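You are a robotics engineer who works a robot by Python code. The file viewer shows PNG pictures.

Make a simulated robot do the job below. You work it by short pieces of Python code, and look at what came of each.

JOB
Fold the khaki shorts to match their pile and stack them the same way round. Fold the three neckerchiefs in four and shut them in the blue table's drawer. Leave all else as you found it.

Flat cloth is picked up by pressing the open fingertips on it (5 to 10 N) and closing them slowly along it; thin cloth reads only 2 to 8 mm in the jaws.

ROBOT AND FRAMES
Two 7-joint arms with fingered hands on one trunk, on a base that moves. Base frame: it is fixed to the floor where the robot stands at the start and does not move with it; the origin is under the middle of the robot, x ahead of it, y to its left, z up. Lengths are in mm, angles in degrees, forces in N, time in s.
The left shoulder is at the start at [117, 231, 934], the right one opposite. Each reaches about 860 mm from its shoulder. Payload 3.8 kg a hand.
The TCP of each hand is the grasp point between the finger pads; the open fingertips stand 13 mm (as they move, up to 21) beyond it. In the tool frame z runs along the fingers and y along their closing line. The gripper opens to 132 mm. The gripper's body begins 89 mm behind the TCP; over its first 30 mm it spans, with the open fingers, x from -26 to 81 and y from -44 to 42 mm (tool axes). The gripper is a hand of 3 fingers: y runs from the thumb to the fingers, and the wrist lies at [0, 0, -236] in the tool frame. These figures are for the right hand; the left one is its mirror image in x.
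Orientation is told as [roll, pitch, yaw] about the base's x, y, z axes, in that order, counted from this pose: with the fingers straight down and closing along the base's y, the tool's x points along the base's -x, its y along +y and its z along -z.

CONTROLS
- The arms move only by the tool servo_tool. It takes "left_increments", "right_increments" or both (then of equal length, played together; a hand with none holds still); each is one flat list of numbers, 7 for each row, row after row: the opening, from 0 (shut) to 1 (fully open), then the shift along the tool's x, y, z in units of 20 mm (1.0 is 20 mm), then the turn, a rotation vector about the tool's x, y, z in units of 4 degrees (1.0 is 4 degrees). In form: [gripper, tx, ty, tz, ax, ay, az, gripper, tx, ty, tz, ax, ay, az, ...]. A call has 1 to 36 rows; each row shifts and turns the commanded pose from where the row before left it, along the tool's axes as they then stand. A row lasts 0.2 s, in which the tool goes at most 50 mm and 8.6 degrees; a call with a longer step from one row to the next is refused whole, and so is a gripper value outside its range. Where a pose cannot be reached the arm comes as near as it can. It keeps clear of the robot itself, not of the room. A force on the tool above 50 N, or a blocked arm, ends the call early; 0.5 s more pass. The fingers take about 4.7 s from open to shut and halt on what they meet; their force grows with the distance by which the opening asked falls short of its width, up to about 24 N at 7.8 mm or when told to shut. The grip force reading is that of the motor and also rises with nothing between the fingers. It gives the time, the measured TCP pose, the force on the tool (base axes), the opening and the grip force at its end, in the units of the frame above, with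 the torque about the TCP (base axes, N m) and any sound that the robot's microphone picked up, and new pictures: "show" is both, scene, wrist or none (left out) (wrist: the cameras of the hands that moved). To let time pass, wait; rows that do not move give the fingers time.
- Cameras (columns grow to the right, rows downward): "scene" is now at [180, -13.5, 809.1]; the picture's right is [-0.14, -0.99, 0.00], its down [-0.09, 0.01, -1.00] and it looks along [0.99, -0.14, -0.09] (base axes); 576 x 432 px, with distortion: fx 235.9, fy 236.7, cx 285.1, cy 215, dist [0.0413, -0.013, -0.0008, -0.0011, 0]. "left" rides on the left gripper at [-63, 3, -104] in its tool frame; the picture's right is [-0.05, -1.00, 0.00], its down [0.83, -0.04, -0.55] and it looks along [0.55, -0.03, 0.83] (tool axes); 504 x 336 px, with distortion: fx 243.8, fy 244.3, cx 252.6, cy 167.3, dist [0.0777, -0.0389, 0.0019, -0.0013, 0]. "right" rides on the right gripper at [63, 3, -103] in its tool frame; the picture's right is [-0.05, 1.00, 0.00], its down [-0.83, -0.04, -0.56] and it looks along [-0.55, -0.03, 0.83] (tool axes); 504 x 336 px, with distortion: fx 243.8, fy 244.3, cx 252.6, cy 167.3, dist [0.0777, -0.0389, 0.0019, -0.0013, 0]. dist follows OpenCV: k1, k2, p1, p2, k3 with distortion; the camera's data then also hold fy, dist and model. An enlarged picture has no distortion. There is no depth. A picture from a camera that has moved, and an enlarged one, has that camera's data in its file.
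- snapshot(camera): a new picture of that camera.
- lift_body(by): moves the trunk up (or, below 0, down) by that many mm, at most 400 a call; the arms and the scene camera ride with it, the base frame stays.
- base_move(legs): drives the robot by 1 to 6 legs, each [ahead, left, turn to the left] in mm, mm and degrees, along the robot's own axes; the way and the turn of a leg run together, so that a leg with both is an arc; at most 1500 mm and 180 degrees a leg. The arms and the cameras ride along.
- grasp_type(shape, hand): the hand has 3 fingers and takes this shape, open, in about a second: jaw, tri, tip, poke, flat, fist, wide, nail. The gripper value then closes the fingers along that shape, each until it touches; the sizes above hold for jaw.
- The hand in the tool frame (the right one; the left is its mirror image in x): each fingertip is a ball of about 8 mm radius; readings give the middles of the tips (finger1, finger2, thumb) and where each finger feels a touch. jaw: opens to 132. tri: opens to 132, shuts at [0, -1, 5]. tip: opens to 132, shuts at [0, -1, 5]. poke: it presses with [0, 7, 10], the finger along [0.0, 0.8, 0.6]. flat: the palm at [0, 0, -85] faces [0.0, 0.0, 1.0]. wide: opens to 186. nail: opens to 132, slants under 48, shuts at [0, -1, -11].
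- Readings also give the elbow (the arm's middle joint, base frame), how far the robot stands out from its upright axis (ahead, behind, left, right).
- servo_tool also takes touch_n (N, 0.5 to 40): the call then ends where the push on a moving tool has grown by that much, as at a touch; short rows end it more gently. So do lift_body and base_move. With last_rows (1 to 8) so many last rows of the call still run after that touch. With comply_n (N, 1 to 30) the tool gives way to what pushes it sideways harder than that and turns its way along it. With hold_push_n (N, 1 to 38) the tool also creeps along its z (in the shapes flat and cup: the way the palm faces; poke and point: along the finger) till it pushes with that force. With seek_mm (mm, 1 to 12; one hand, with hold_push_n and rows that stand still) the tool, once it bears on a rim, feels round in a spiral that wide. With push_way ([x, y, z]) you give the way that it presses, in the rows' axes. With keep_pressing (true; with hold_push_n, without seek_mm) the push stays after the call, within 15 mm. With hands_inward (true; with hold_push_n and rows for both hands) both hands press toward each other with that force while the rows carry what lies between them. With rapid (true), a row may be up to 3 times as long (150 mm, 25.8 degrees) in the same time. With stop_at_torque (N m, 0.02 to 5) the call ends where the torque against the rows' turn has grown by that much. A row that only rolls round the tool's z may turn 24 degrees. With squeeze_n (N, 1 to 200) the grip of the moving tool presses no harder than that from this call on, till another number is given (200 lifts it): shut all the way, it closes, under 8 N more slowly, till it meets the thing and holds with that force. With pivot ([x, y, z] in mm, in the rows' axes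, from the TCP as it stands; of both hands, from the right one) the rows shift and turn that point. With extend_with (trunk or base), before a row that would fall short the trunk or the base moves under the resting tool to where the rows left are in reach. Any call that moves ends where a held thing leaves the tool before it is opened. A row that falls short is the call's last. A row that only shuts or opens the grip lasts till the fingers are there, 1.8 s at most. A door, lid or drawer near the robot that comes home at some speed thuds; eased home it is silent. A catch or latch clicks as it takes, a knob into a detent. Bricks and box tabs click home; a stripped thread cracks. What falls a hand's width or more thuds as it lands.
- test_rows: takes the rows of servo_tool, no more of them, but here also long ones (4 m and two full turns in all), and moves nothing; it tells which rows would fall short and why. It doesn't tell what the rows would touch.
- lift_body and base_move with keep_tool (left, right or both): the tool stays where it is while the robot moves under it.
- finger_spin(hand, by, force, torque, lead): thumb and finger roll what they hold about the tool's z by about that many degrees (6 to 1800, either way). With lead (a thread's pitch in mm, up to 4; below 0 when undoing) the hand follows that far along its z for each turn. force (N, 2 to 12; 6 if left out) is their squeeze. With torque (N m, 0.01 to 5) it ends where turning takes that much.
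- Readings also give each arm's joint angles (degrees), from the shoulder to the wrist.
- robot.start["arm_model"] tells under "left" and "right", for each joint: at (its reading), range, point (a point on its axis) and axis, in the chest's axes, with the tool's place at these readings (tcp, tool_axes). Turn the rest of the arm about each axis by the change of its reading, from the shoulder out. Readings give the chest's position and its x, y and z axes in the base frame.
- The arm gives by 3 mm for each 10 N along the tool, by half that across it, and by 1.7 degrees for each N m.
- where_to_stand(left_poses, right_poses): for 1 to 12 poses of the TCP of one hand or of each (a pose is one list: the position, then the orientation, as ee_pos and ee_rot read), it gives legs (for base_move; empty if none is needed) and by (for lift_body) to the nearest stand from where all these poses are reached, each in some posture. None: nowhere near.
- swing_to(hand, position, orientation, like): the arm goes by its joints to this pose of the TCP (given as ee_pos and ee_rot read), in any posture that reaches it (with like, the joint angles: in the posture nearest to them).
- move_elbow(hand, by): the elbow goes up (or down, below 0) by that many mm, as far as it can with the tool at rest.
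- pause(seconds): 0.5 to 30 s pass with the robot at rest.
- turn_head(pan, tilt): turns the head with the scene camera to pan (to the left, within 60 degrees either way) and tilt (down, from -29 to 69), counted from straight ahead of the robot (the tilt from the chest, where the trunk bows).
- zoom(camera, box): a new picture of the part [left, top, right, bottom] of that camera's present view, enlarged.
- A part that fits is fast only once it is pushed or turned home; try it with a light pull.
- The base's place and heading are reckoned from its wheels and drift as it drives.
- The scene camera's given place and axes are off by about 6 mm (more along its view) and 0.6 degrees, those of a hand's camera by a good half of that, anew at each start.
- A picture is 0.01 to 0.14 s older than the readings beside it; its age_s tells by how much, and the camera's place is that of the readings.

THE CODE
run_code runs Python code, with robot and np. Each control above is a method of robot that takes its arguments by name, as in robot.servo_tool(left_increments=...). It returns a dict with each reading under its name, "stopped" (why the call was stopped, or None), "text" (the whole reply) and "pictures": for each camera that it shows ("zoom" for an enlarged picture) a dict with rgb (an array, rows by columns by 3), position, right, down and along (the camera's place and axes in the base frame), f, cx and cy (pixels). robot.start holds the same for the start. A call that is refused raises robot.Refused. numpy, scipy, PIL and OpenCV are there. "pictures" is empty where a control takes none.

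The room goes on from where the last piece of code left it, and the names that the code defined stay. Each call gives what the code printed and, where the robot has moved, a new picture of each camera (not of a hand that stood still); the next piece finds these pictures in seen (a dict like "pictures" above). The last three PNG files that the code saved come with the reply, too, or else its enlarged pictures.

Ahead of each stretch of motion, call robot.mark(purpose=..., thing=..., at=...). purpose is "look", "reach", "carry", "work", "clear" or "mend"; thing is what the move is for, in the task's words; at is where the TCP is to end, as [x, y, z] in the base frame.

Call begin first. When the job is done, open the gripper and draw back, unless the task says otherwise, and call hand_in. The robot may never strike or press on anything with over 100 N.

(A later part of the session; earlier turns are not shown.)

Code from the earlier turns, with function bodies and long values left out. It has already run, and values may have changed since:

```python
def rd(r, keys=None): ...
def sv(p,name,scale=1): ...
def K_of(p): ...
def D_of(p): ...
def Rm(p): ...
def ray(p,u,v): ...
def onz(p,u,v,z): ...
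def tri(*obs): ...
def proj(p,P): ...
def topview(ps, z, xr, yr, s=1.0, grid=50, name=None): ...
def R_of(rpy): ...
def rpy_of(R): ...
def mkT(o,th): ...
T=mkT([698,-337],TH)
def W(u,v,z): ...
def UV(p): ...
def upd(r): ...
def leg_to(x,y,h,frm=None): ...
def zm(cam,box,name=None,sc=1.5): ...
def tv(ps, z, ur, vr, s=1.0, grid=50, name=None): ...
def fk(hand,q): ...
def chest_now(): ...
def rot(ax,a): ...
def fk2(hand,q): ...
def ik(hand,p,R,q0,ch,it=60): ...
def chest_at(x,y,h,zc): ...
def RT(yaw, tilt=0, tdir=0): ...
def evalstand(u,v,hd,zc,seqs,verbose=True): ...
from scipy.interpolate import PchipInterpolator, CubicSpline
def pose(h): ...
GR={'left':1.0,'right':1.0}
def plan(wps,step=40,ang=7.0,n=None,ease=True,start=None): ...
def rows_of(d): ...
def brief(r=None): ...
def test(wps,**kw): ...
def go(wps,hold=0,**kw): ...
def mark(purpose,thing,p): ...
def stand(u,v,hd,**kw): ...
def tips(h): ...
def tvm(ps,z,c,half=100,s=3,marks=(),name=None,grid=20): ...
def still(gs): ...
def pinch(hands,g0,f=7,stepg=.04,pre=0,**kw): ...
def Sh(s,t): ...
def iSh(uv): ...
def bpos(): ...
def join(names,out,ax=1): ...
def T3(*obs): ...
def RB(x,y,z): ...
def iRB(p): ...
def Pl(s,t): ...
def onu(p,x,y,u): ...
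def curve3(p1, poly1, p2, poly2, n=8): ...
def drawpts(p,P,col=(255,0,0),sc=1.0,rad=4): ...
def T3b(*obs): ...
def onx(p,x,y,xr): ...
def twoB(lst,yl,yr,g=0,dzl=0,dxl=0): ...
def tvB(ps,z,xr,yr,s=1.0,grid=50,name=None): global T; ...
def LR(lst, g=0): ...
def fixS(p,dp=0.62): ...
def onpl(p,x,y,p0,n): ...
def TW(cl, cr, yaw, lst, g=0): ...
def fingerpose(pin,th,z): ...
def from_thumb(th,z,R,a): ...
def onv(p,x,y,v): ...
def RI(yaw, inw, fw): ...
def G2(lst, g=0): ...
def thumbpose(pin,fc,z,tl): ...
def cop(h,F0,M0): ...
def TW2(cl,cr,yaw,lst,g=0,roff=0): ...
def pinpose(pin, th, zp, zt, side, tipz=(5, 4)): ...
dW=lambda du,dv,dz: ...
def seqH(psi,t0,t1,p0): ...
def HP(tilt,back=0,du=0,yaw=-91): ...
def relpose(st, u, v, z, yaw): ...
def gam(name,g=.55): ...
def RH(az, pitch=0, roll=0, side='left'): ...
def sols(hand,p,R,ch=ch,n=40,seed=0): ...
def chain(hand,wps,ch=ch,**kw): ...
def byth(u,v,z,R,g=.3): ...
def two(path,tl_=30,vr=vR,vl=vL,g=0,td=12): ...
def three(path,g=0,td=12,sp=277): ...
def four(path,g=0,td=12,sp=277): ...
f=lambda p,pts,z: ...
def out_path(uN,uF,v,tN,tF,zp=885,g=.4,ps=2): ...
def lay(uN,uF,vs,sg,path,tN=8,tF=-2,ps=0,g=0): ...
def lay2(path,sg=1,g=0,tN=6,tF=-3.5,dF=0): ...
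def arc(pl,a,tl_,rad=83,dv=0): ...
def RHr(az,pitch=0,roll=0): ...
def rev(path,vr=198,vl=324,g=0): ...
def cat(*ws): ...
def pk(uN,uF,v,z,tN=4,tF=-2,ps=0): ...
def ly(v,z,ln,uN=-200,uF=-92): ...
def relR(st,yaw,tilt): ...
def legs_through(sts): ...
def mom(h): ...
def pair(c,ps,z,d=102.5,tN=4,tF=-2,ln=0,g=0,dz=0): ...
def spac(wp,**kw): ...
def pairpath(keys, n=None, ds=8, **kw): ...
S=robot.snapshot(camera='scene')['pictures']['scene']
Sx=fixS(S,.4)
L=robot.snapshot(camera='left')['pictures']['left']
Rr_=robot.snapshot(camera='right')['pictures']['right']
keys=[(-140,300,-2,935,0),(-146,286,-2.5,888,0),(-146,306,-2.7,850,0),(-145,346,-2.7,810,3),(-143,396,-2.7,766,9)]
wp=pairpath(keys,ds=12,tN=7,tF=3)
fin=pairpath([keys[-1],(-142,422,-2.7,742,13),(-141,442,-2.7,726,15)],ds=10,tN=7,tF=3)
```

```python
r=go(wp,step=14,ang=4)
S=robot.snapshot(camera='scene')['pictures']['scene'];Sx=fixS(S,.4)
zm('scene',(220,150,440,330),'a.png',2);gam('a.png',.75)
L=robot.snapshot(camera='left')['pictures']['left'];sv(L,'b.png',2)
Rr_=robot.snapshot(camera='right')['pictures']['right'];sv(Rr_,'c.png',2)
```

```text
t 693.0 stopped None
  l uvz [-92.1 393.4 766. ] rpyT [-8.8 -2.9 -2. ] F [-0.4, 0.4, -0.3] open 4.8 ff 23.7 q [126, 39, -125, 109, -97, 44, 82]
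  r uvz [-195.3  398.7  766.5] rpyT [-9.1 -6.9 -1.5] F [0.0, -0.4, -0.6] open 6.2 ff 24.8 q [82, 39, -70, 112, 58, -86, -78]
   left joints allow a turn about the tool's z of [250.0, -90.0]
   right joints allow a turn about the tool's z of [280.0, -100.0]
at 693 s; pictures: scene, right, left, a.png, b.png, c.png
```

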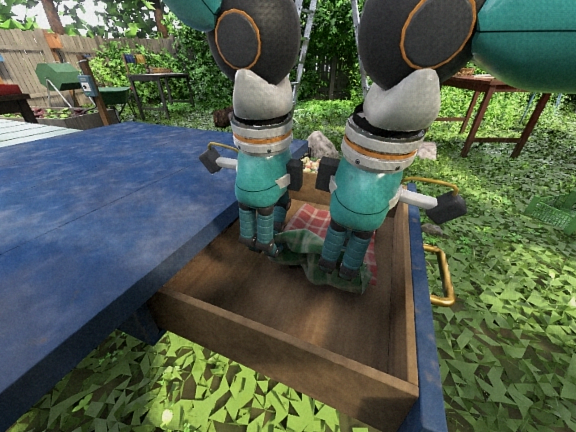

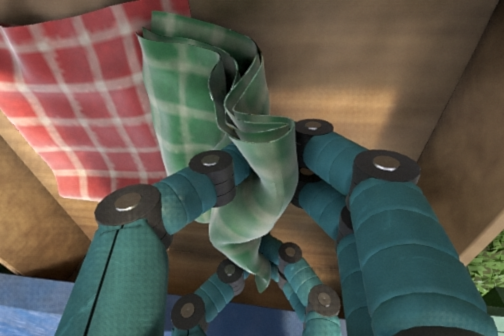

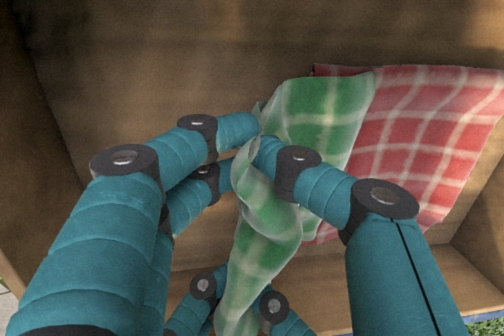

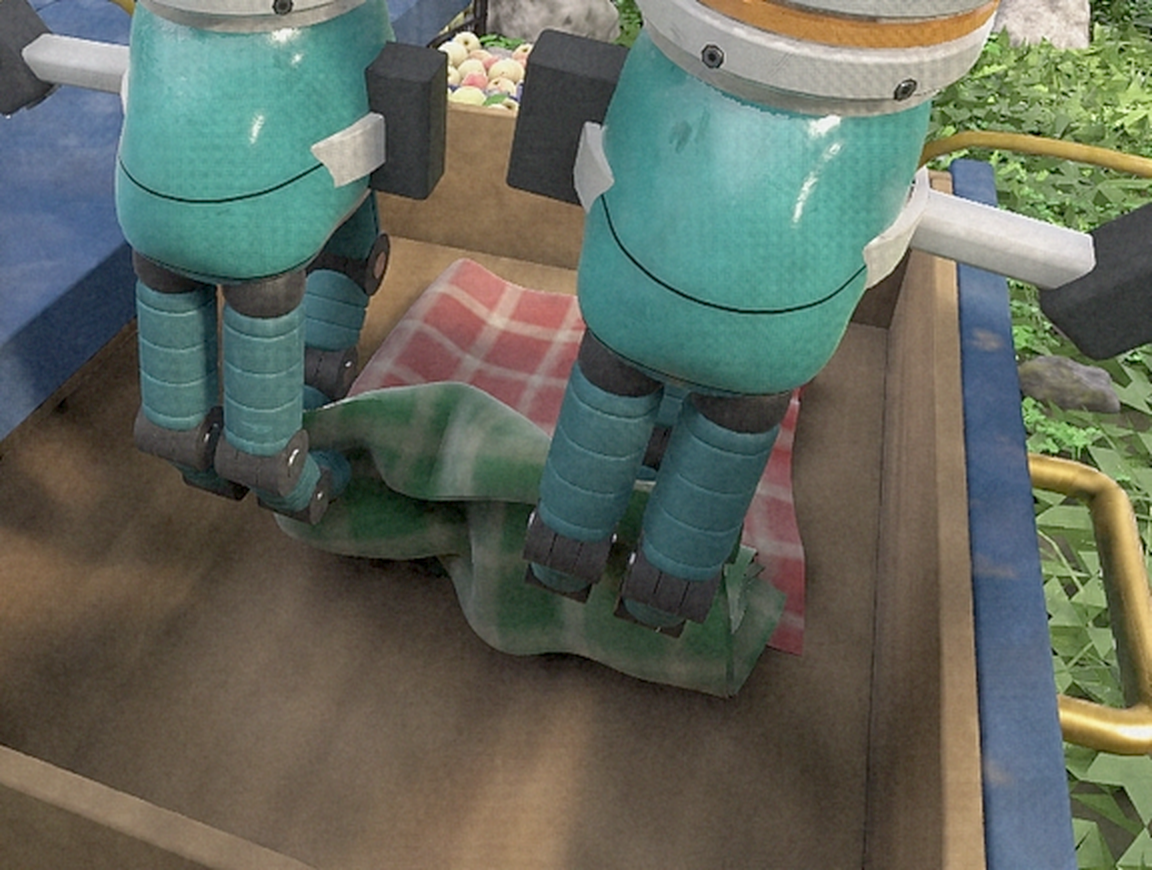

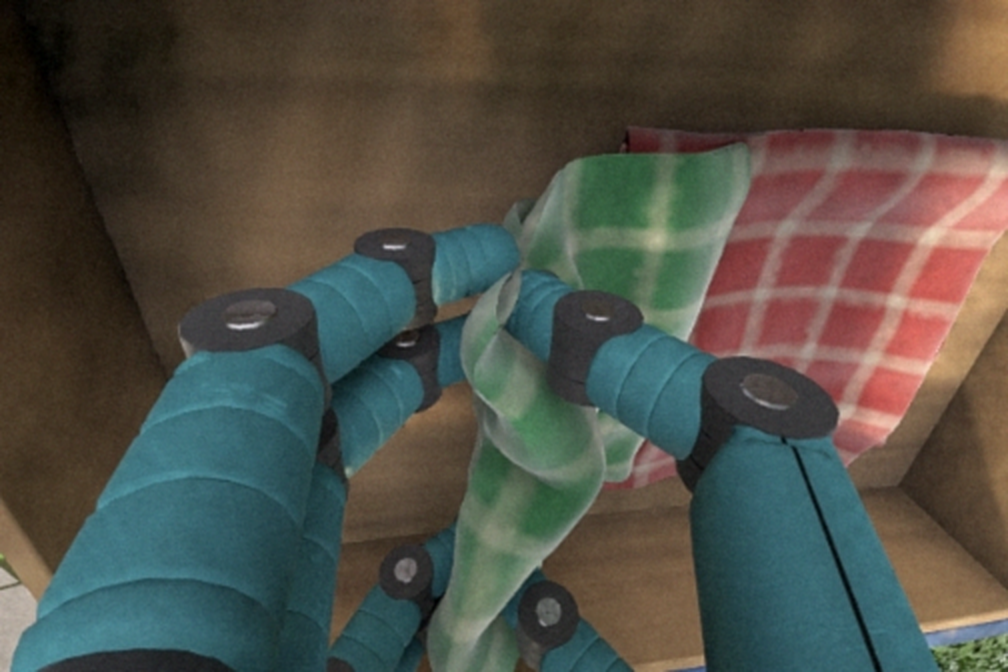

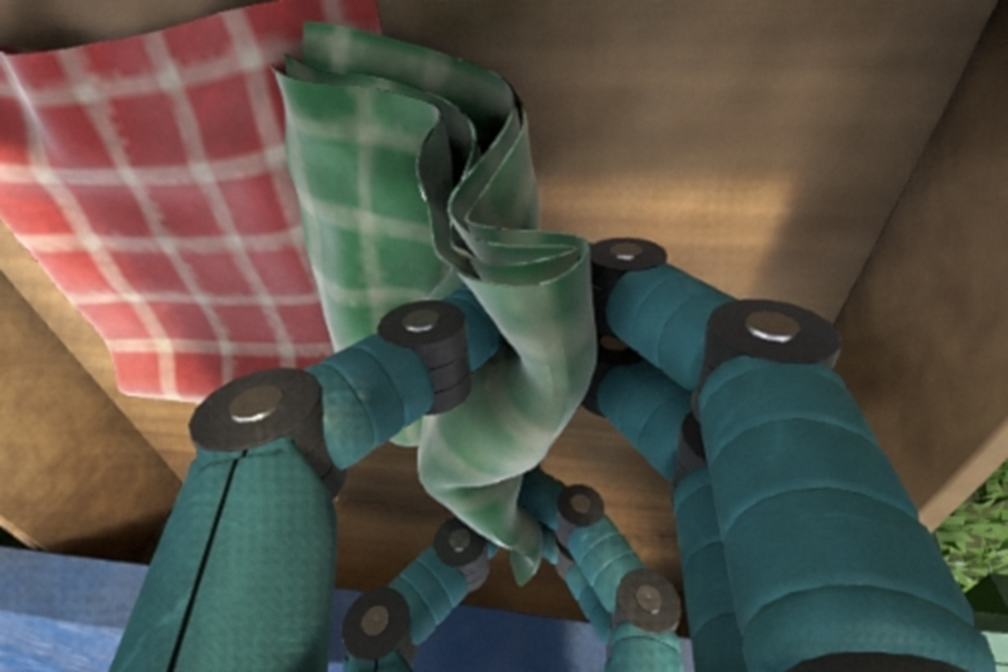

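```python
fin=pairpath([keys[-1],(-142,424,-2.7,742,13),(-141,445,-2.7,727,15)],ds=10,tN=7,tF=3)
r=go(fin,step=9,ang=3,touch_n=5)
S=robot.snapshot(camera='scene')['pictures']['scene'];Sx=fixS(S,.4)
zm('scene',(160,150,440,370),'a.png',2);gam('a.png',.75)
L=robot.snapshot(camera='left')['pictures']['left'];sv(L,'b.png',2)
Rr_=robot.snapshot(camera='right')['pictures']['right'];sv(Rr_,'c.png',2)
```

```text
t 696.1 stopped None
  l uvz [-88.9 442.5 726.7] rpyT [-15.4  -3.3  -2.1] F [-0.3, 0.2, -0.6] open 4.8 ff 23.6 q [120, 38, -127, 121, -126, 48, 110]
  r uvz [-191.8  448.4  726.8] rpyT [-14.6  -6.7  -0.8] F [0.5, -0.4, -0.5] open 6.2 ff 23.8 q [78, 34, -77, 118, 44, -89, -67]
   left joints allow a turn about the tool's z of [310.0, -130.0]
   right joints allow a turn about the tool's z of [240.0, -180.0]
at 696 s; pictures: scene, right, left, a.png, b.png, c.png
```

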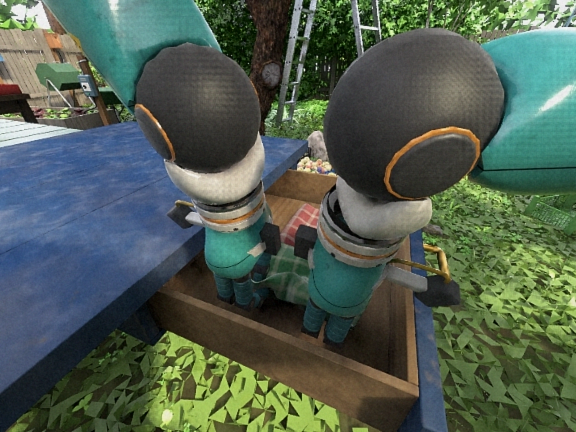

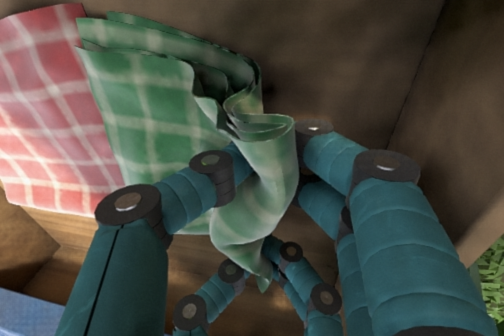

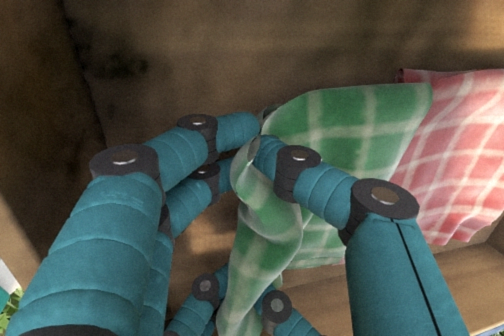

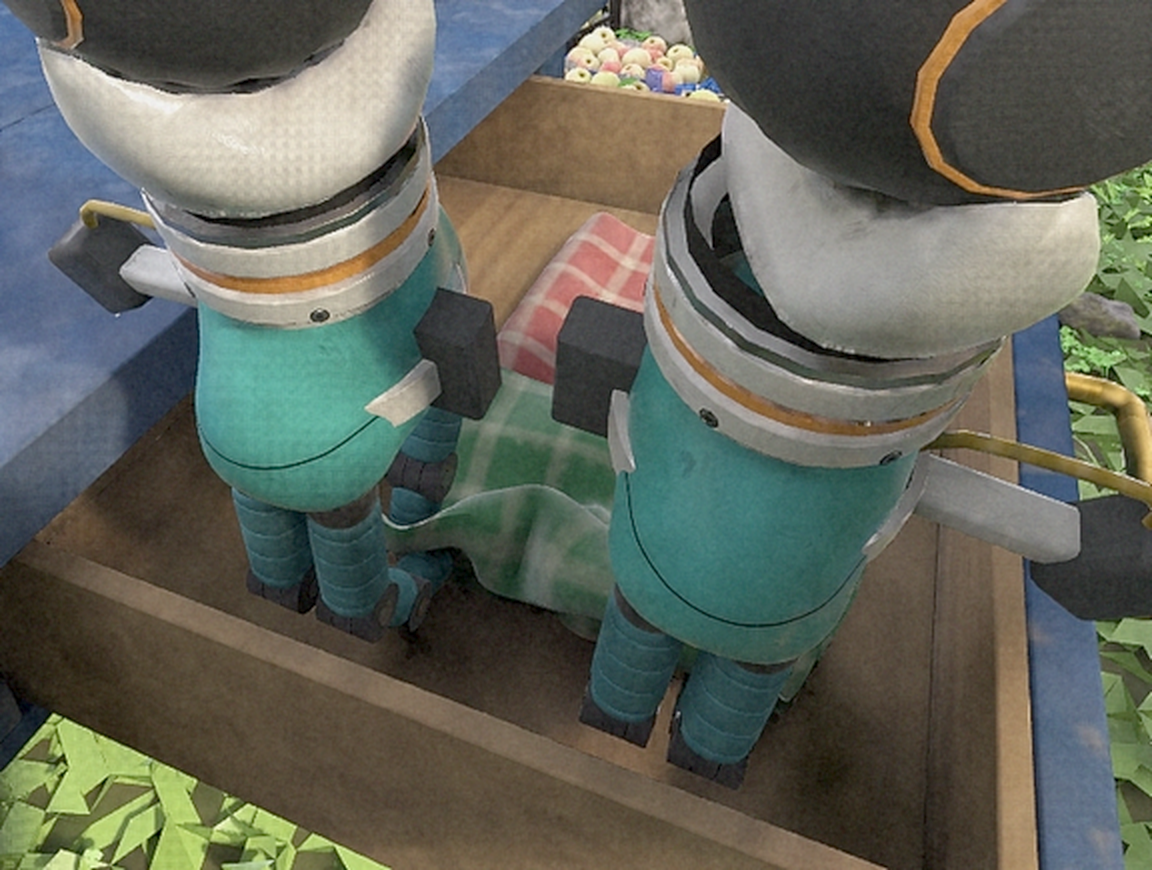

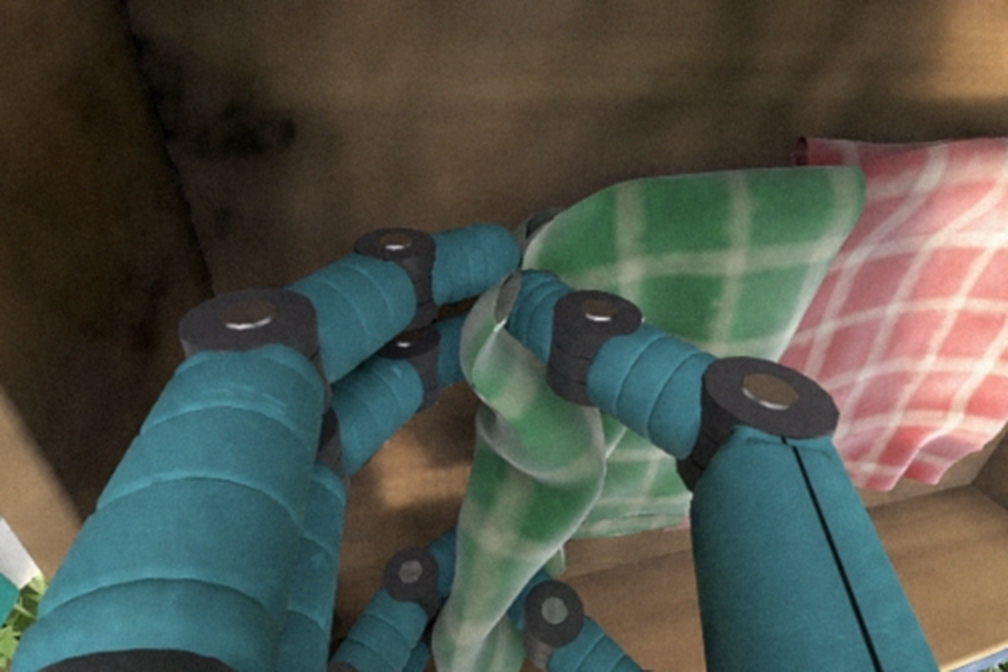

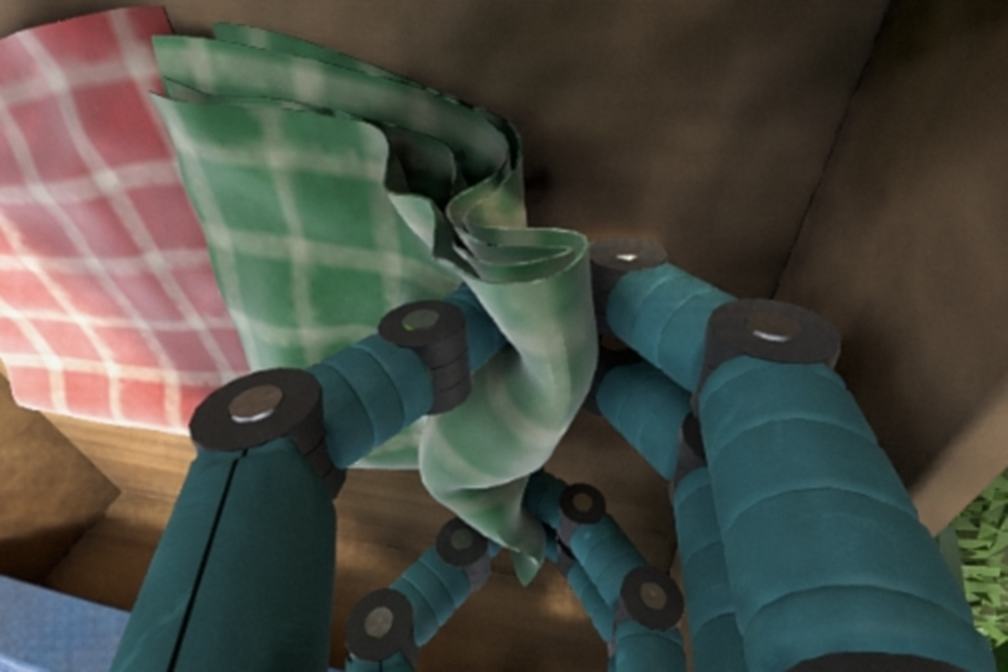

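```python
print(f(Rr_,[(152,37),(215,26),(150,92),(165,77),(165,8)],702),f(L,[(862,170),(805,140)],708))
mark('clear','green neckerchief',W(-190,470,800))
r=upd(robot.servo_tool(left_increments=still([.12,.2,.28,.28]),right_increments=still([.12,.2,.28,.28])));GR['left']=GR['right']=.28;brief(r)
zm('scene',(160,150,440,370),'a.png',2);gam('a.png',.75)
L=robot.snapshot(camera='left')['pictures']['left'];sv(L,'b.png',2)
Rr_=robot.snapshot(camera='right')['pictures']['right'];sv(Rr_,'c.png',2)
```

```text
[[-251.0, 358.0], [-252.0, 378.0], [-239.0, 349.0], [-242.0, 356.0], [-256.0, 366.0]] [[-66.0, 324.0], [-56.0, 349.0]]
t 698.2 stopped None
  l uvz [-89.  442.3 726.8] rpyT [-15.4  -3.3  -2.1] F [-0.3, 0.2, -0.6] open 36.2 ff 0.0 q [120, 38, -127, 121, -126, 48, 110]
  r uvz [-192.   447.8  726.9] rpyT [-14.6  -6.7  -0.8] F [0.5, -0.5, -0.7] open 35.7 ff 0.1 q [78, 34, -77, 118, 44, -89, -67]
   left_mean force [-0.33, 0.21, -0.62]
   right_mean force [0.3, -0.31, -0.68]
   left joints allow a turn about the tool's z of [310.0, -130.0]
   right joints allow a turn about the tool's z of [240.0, -180.0]
at 698 s; pictures: scene, right, left, a.png, b.png, c.png
```

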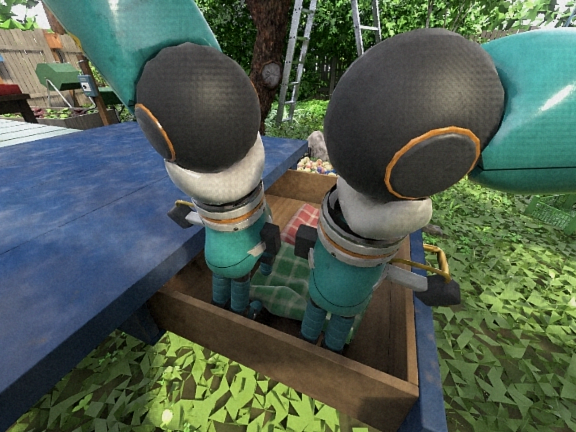

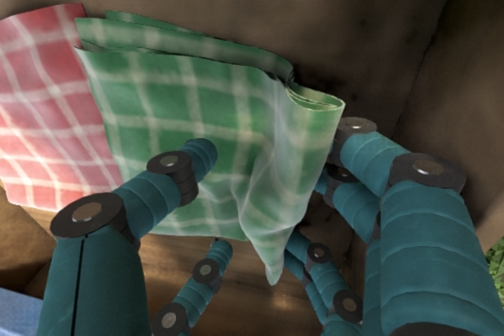

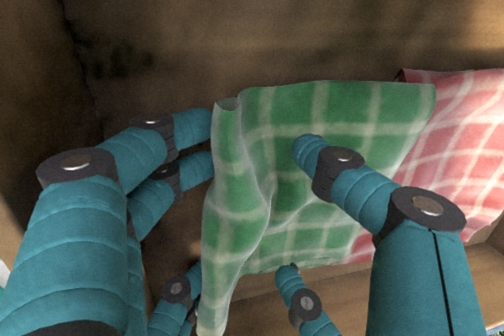

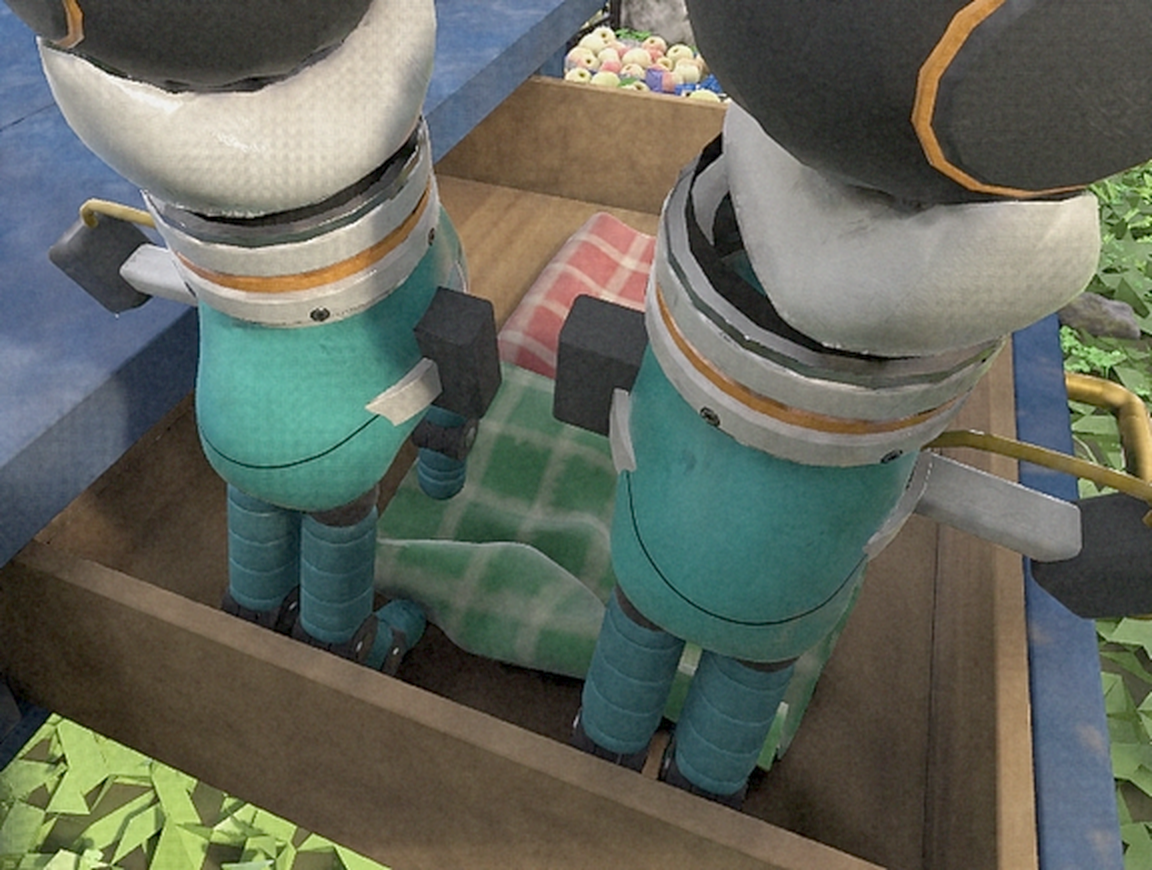

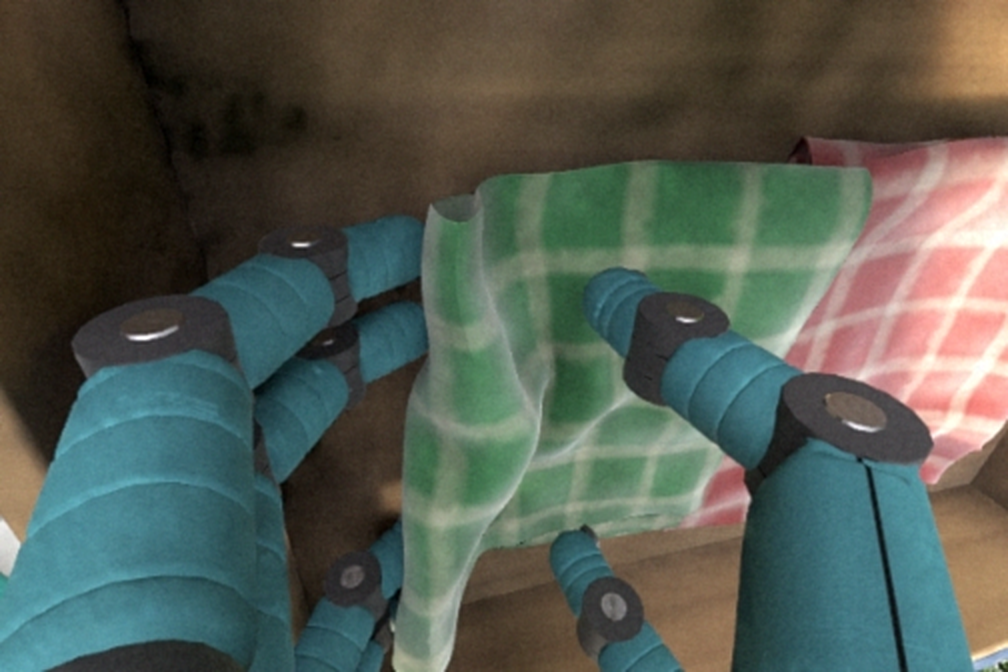

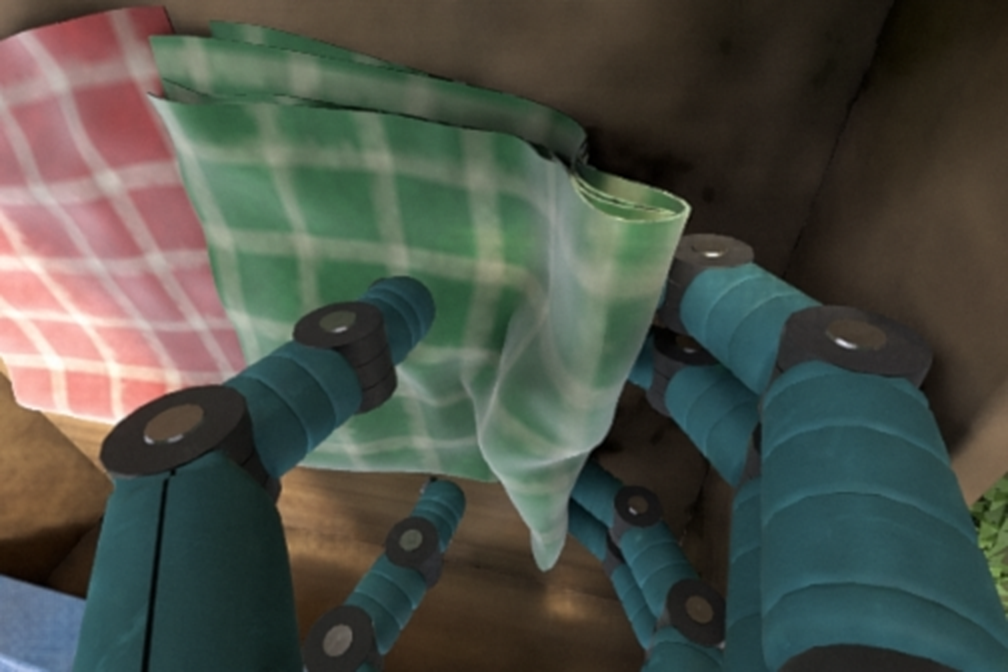

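```python
wp=pairpath([(-141,445,-2.7,727,15),(-141,447,-2.7,733,4),(-140,456,-2.7,739,-3),(-140,470,-2.7,751,-6),(-139,486,-2.7,790,-5),(-135,492,-2.7,860,0)],ds=8,tN=7,tF=3,g=.28)
r=go(wp,step=14,ang=3.5)
zm('scene',(190,170,440,360),'a.png',2);gam('a.png',.75)
L=robot.snapshot(camera='left')['pictures']['left'];sv(L,'b.png',2)
Rr_=robot.snapshot(camera='right')['pictures']['right'];sv(Rr_,'c.png',2)
```

```text
t 701.9 stopped None
  l uvz [-83.  490.  859.7] rpyT [ 0.  -2.8 -2.8] F [-0.9, 0.3, -0.5] open 36.2 ff 0.0 q [139, 52, -121, 128, -81, 52, 78]
  r uvz [-186.1  495.9  859.3] rpyT [-0.4 -6.8 -2.7] F [0.2, 0.0, -0.8] open 36.3 ff 0.0 q [89, 36, -62, 125, 76, -97, -62]
   left joints allow a turn about the tool's z of [250.0, -110.0]
   right joints allow a turn about the tool's z of [240.0, -110.0]
at 702 s; pictures: scene, right, left, a.png, b.png, c.png
```

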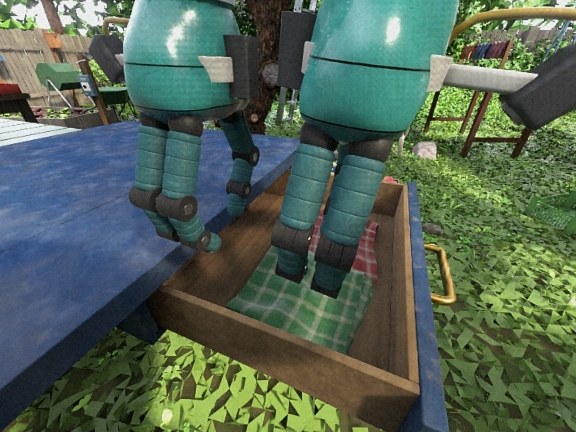

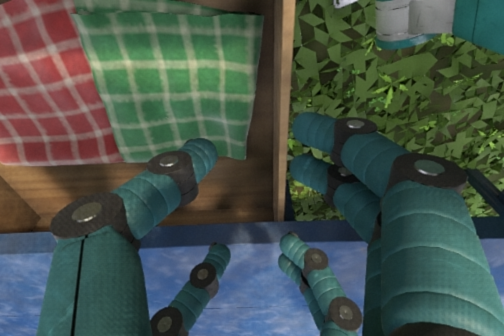

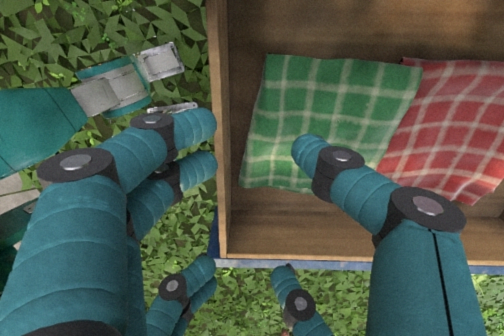

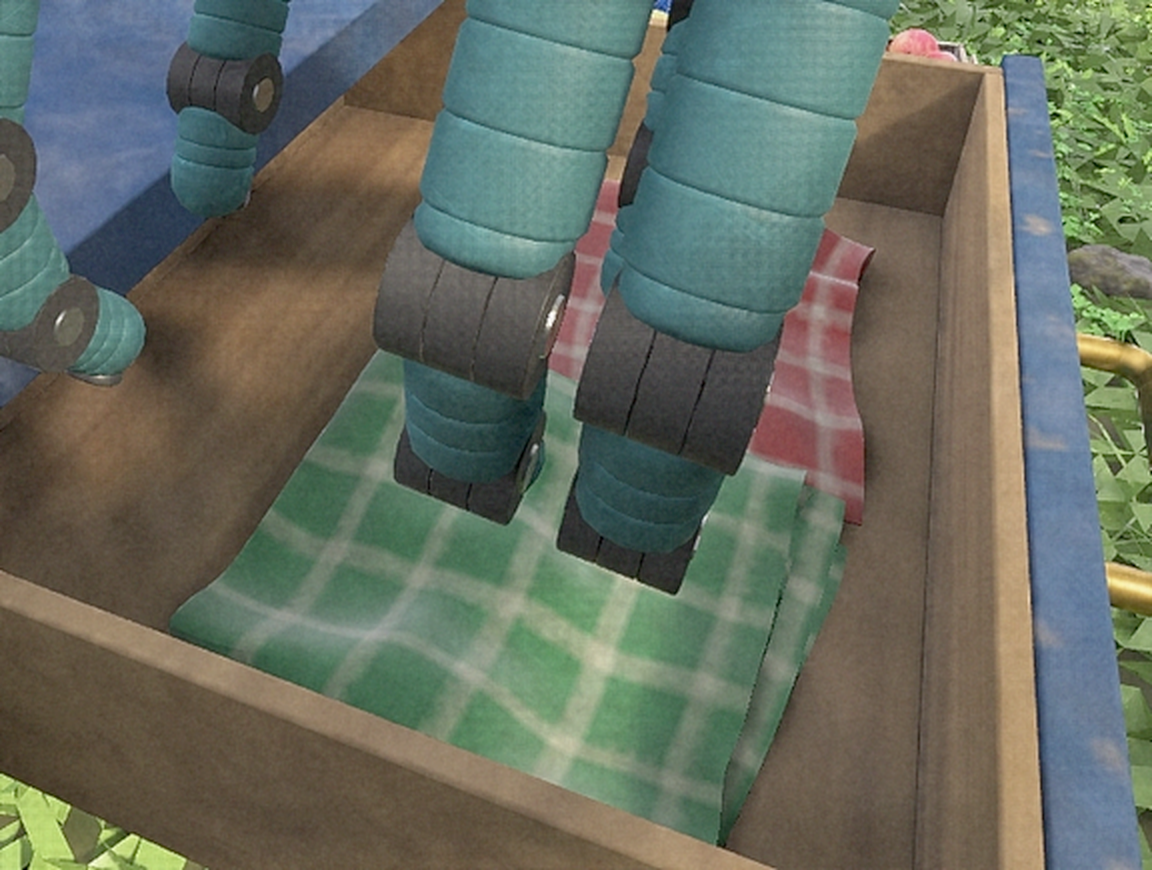

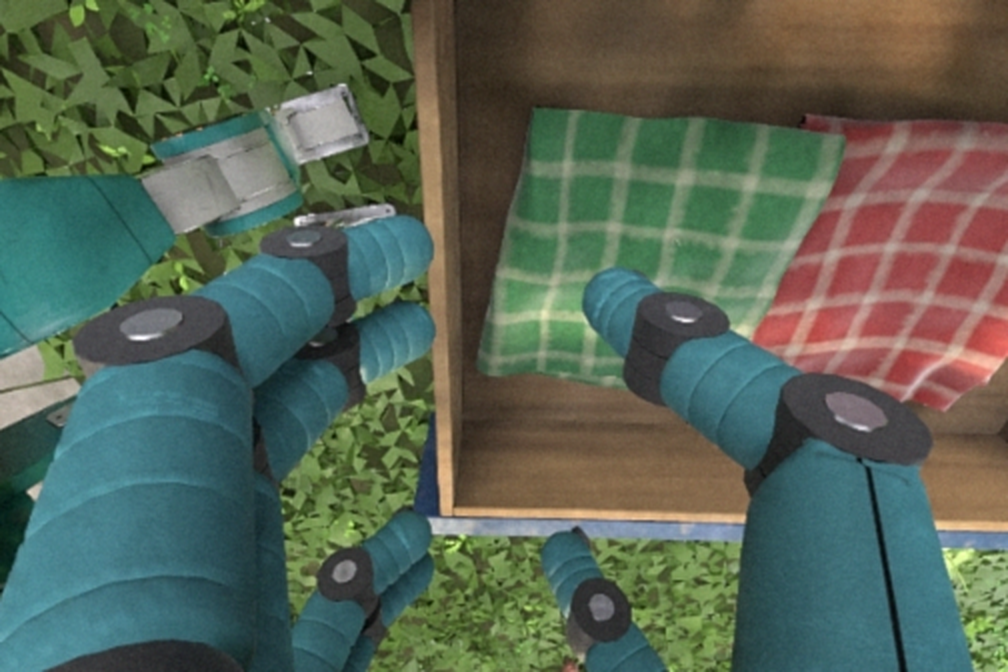

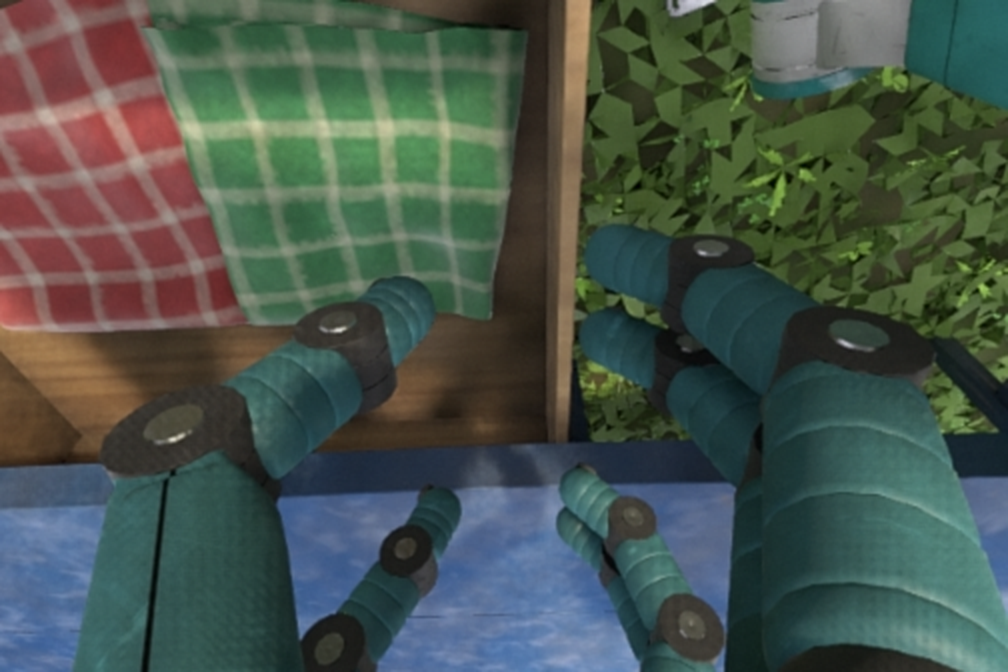

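```python
tv(L,700,(-300,-20),(150,560),s=2.5,grid=20,name='a.png');gam('a.png',.75)
tv(Rr_,700,(-300,-20),(150,560),s=2.5,grid=20,name='b.png');gam('b.png',.75)
# yellow: near edge (279,772)-(341,1100); crease (435,735)-(508,1068)
yN=np.array([310,936.]);yF=np.array([471.5,901.5]);e=(yF-yN)/np.linalg.norm(yF-yN);psY=np.degrees(np.arctan2(e[1],e[0]));print(psY)
a=yN+37*e;b_=yF-18*e
for st in [(-180,900,0),(-200,1000,-15),(-190,1100,-35),(-170,1150,-45),(-200,1050,-25)]:
    print(st);evalstand(*st,1116,{'left':[(W(*b_,z),RT(psY,-2,psY)) for z in(925,815,975)],'right':[(W(*a,z),RT(psY,3,psY)) for z in (925,815,975)]})
```

```text
-12.058409579553656
(-180, 900, 0)
  l rel [634.   5. 925.] ext 613 err 0.0 0.0 [122.  18. -98.  31. -63.  88. -65.] elb [ 208. 1060. 1170.]
  l rel [634.   5. 815.] ext 617 err 0.1 0.0 [ 113.   13. -101.   27.  -66.   79.  -67.] elb [ 207. 1050. 1106.]
  l rel [634.   5. 975.] ext 617 err 0.2 0.0 [126.  17. -98.  26. -62.  93. -68.] elb [ 201. 1049. 1191.]
  r rel [526.  28. 925.] ext 515 err 0.1 0.0 [ 102.   26.  -55.   79.   75. -105.   -7.] elb [ 216.  666. 1086.]
  r rel [526.  28. 815.] ext 520 err 0.0 0.0 [ 92.  24. -60.  78.  68. -96.  -9.] elb [ 205.  662. 1028.]
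  r rel [526.  28. 975.] ext 521 err 0.0 0.0 [ 106.   26.  -52.   78.   78. -110.   -7.] elb [ 218.  673. 1113.]
(-200, 1000, -15)
  l rel [656.  78. 925.] ext 611 err 0.1 0.0 [ 121.   26. -101.   34.  -62.   86.  -57.] elb [ 234. 1097. 1174.]
  l rel [656.  78. 815.] ext 614 err 0.2 0.0 [ 111.   21. -103.   30.  -64.   78.  -58.] elb [ 234. 1088. 1111.]
  l rel [656.  78. 975.] ext 615 err 0.1 0.0 [ 125.   25. -100.   29.  -61.   92.  -59.] elb [ 227. 1088. 1195.]
  r rel [546.  72. 925.] ext 553 err 0.1 0.0 [ 106.   18.  -57.   66.   75. -102.  -26.] elb [ 132.  718. 1100.]
  r rel [546.  72. 815.] ext 557 err 0.0 0.0 [ 97.  16. -62.  64.  68. -92. -28.] elb [ 123.  719. 1042.]
  r rel [546.  72. 975.] ext 558 err 0.0 0.0 [ 111.   18.  -54.   64.   77. -106.  -27.] elb [ 134.  724. 1129.]
(-190, 1100, -35)
  l rel [639. 210. 925.] ext 573 err 0.1 0.0 [ 122.   49. -107.   57.  -60.   79.  -39.] elb [ 305. 1154. 1208.]
  l rel [639. 210. 815.] ext 577 err 0.0 0.0 [ 113.   45. -109.   55.  -62.   69.  -40.] elb [ 310. 1141. 1151.]
  l rel [639. 210. 975.] ext 578 err 0.1 0.0 [ 127.   49. -107.   55.  -58.   85.  -41.] elb [ 298. 1153. 1230.]
  r rel [538. 167. 925.] ext 602 err 0.1 0.0 [115.   1. -59.  41.  75. -96. -51.] elb [  58.  822. 1124.]
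  r rel [538. 167. 815.] ext 606 err 0.1 0.0 [106.  -2. -64.  38.  70. -87. -53.] elb [  53.  829. 1066.]
  r rel [538. 167. 975.] ext 606 err 0.0 0.0 [ 120.    1.  -56.   38.   77. -100.  -53.] elb [  58.  831. 1154.]
(-170, 1150, -45)
  l rel [614. 268. 925.] ext 549 err 0.0 0.0 [ 124.   59. -112.   67.  -60.   76.  -31.] elb [ 344. 1171. 1224.]
  l rel [614. 268. 815.] ext 553 err 0.0 0.0 [ 114.   55. -113.   66.  -62.   65.  -31.] elb [ 351. 1154. 1170.]
  l rel [614. 268. 975.] ext 554 err 0.0 0.0 [ 129.   59. -111.   65.  -58.   82.  -32.] elb [ 337. 1173. 1245.]
  r rel [522. 208. 925.] ext 617 err 0.1 0.0 [120.  -8. -58.  26.  76. -93. -65.] elb [  39.  891. 1136.]
  r rel [522. 208. 815.] ext 622 err 0.1 0.0 [111. -14. -63.  19.  72. -83. -68.] elb [  37.  910. 1081.]
  r rel [522. 208. 975.] ext 622 err 0.2 0.0 [127.  -9. -56.  19.  78. -97. -68.] elb [  38.  910. 1168.]
(-200, 1050, -25)
  l rel [654. 145. 925.] ext 594 err 0.1 0.0 [ 121.   38. -104.   46.  -61.   83.  -48.] elb [ 268. 1129. 1191.]
  l rel [654. 145. 815.] ext 598 err 0.1 0.0 [ 112.   33. -106.   43.  -63.   73.  -49.] elb [ 271. 1120. 1131.]
  l rel [654. 145. 975.] ext 599 err 0.2 0.0 [ 125.   38. -103.   43.  -59.   88.  -49.] elb [ 261. 1126. 1213.]
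  r rel [546. 121. 925.] ext 580 err 0.1 0.0 [111.  10. -58.  54.  74. -99. -39.] elb [  90.  765. 1112.]
  r rel [546. 121. 815.] ext 584 err 0.0 0.0 [101.   7. -63.  52.  69. -89. -40.] elb [  82.  769. 1054.]
  r rel [546. 121. 975.] ext 585 err 0.1 0.0 [ 115.   10.  -56.   51.   76. -103.  -40.] elb [  91.  772. 1141.]
at 702 s; pictures: a.png, b.png
```

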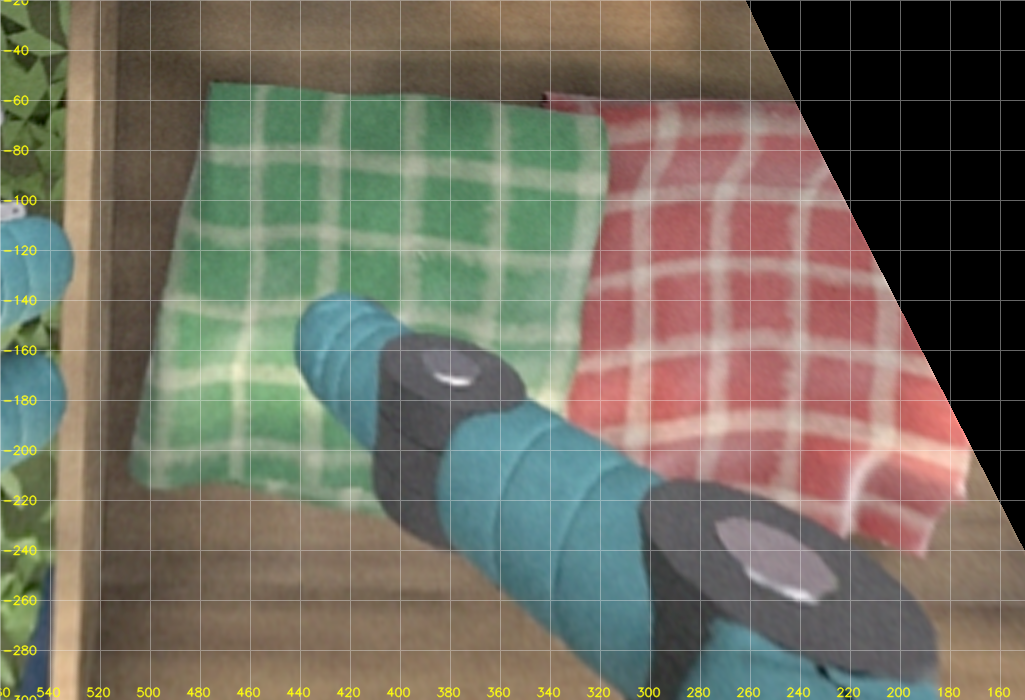

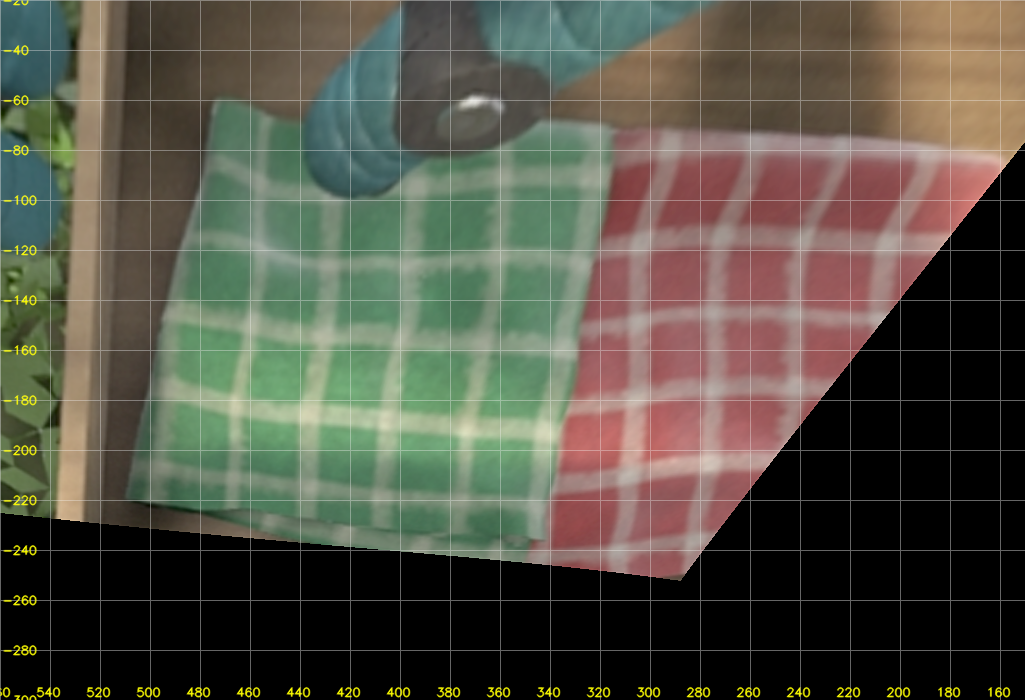

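```python
mark('reach','yellow neckerchief',W(*a,925))
r=stand(-200,1000,-18);brief()
S=robot.snapshot(camera='scene')['pictures']['scene'];sv(S,'a.png',2);Sx=fixS(S,.4)
```

```text
base [-196.3 1001.2] -16.6 None
  l uvz [186.5 999.8 860.1] rpyT [-0.  -2.8 59. ] F [-0.9, -0.8, -0.8] open 36.2 ff 0.1 q [139, 52, -121, 128, -81, 52, 77]
  r uvz [132.9 911.2 859.5] rpyT [-0.3 -6.8 59. ] F [0.1, -0.1, -0.2] open 36.3 ff 0.2 q [89, 36, -62, 124, 76, -97, -62]
at 705 s; pictures: scene, right, left, a.png
```

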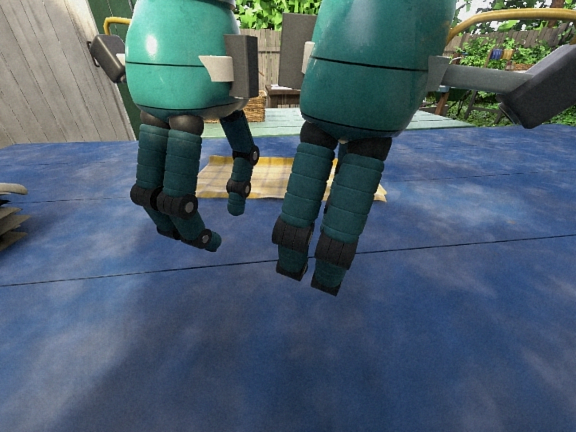

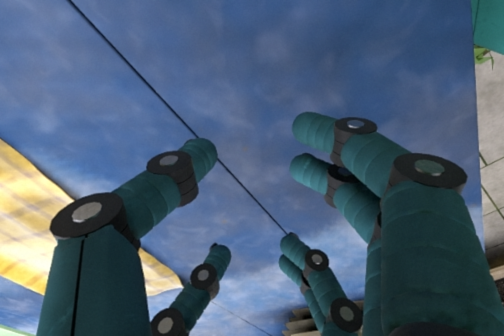

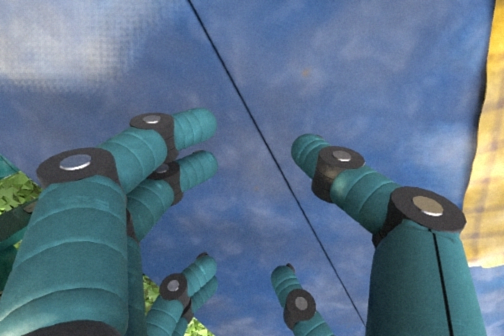

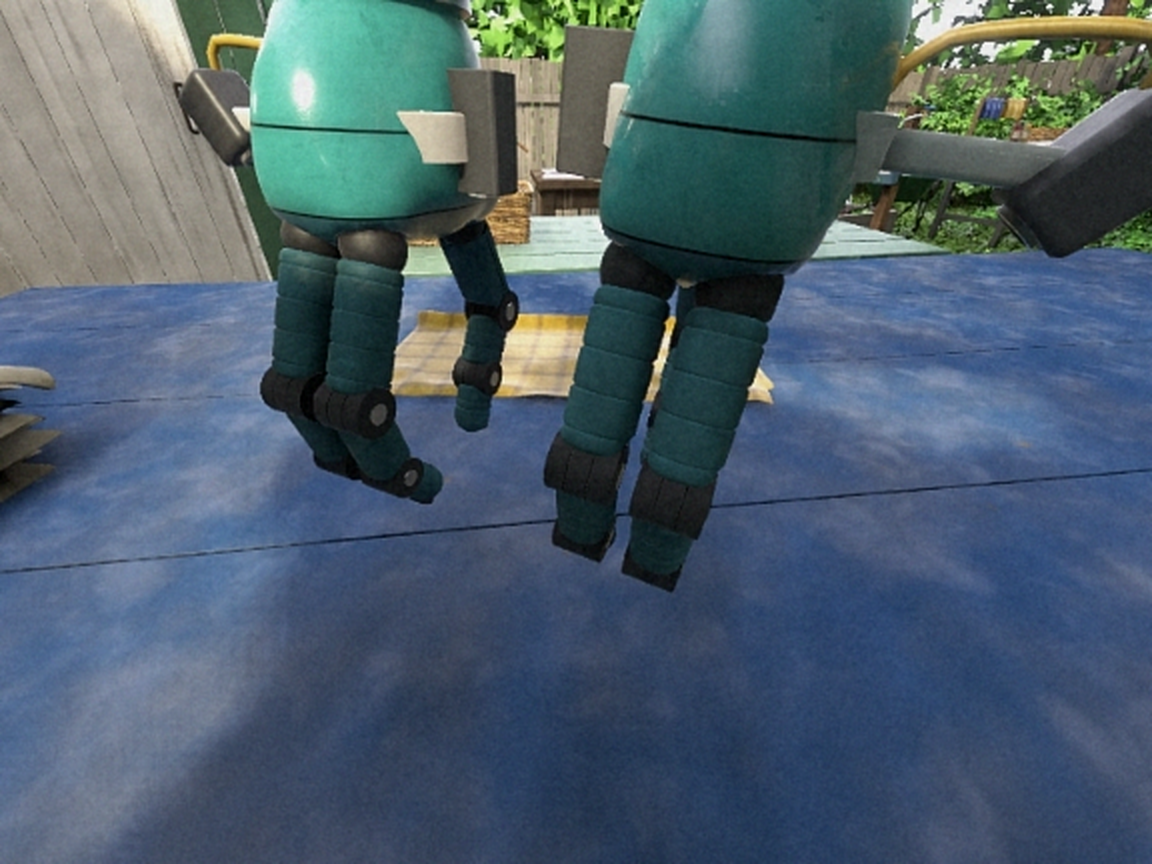

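```python
print(f(Sx,[(773,403),(395,394),(560,398)],806),f(Sx,[(420,311),(670,317)],822))
c0=(UV(pose('left')[0])+UV(pose('right')[0]))/2;print(c0)
wp=pairpath([(c0[0],c0[1],59,860,0),(290,935,20,895,0),(395,912,-12,912,0)],ds=25,d=118,tN=4,tF=-2,g=.55)
test(wp,step=35,ang=6)
r=go(wp,step=35,ang=6)
S=robot.snapshot(camera='scene')['pictures']['scene'];Sx=fixS(S,.4)
L=robot.snapshot(camera='left')['pictures']['left'];sv(L,'b.png',2)
Rr_=robot.snapshot(camera='right')['pictures']['right'];sv(Rr_,'c.png',2)
zm('scene',(170,110,410,240),'a.png',2)
```

```text
[[271.0, 768.0], [327.0, 1042.0], [302.0, 920.0]] [[478.0, 1038.0], [423.0, 796.0]]
[159.7 955.5 859.8]
14 rows: every row is in reach
left fingertips at the last pose, as now bent (base frame): [[1388.0, 436.0, 906.0], [1367.0, 446.0, 907.0], [1353.0, 393.0, 908.0]]
right fingertips at the last pose, as now bent (base frame): [[1262.0, 500.0, 905.0], [1283.0, 489.0, 908.0], [1248.0, 446.0, 908.0]]
t 708.3 stopped None
  l uvz [452.7 900.5 912.1] rpyT [ -0.3   2.3 -12.1] F [-0.5, -0.5, -0.9] open 72.6 ff 0.0 q [120, 28, -100, 37, -63, 85, -55]
  r uvz [337.1 924.8 912. ] rpyT [ -0.1  -4.2 -12. ] F [0.1, 0.2, -0.2] open 72.6 ff 0.0 q [106, 19, -61, 70, 76, -98, -24]
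   left joints allow a turn about the tool's z of [120.0, -200.0]
   right joints allow a turn about the tool's z of [200.0, -140.0]
at 708 s; pictures: scene, right, left, b.png, c.png, a.png
```

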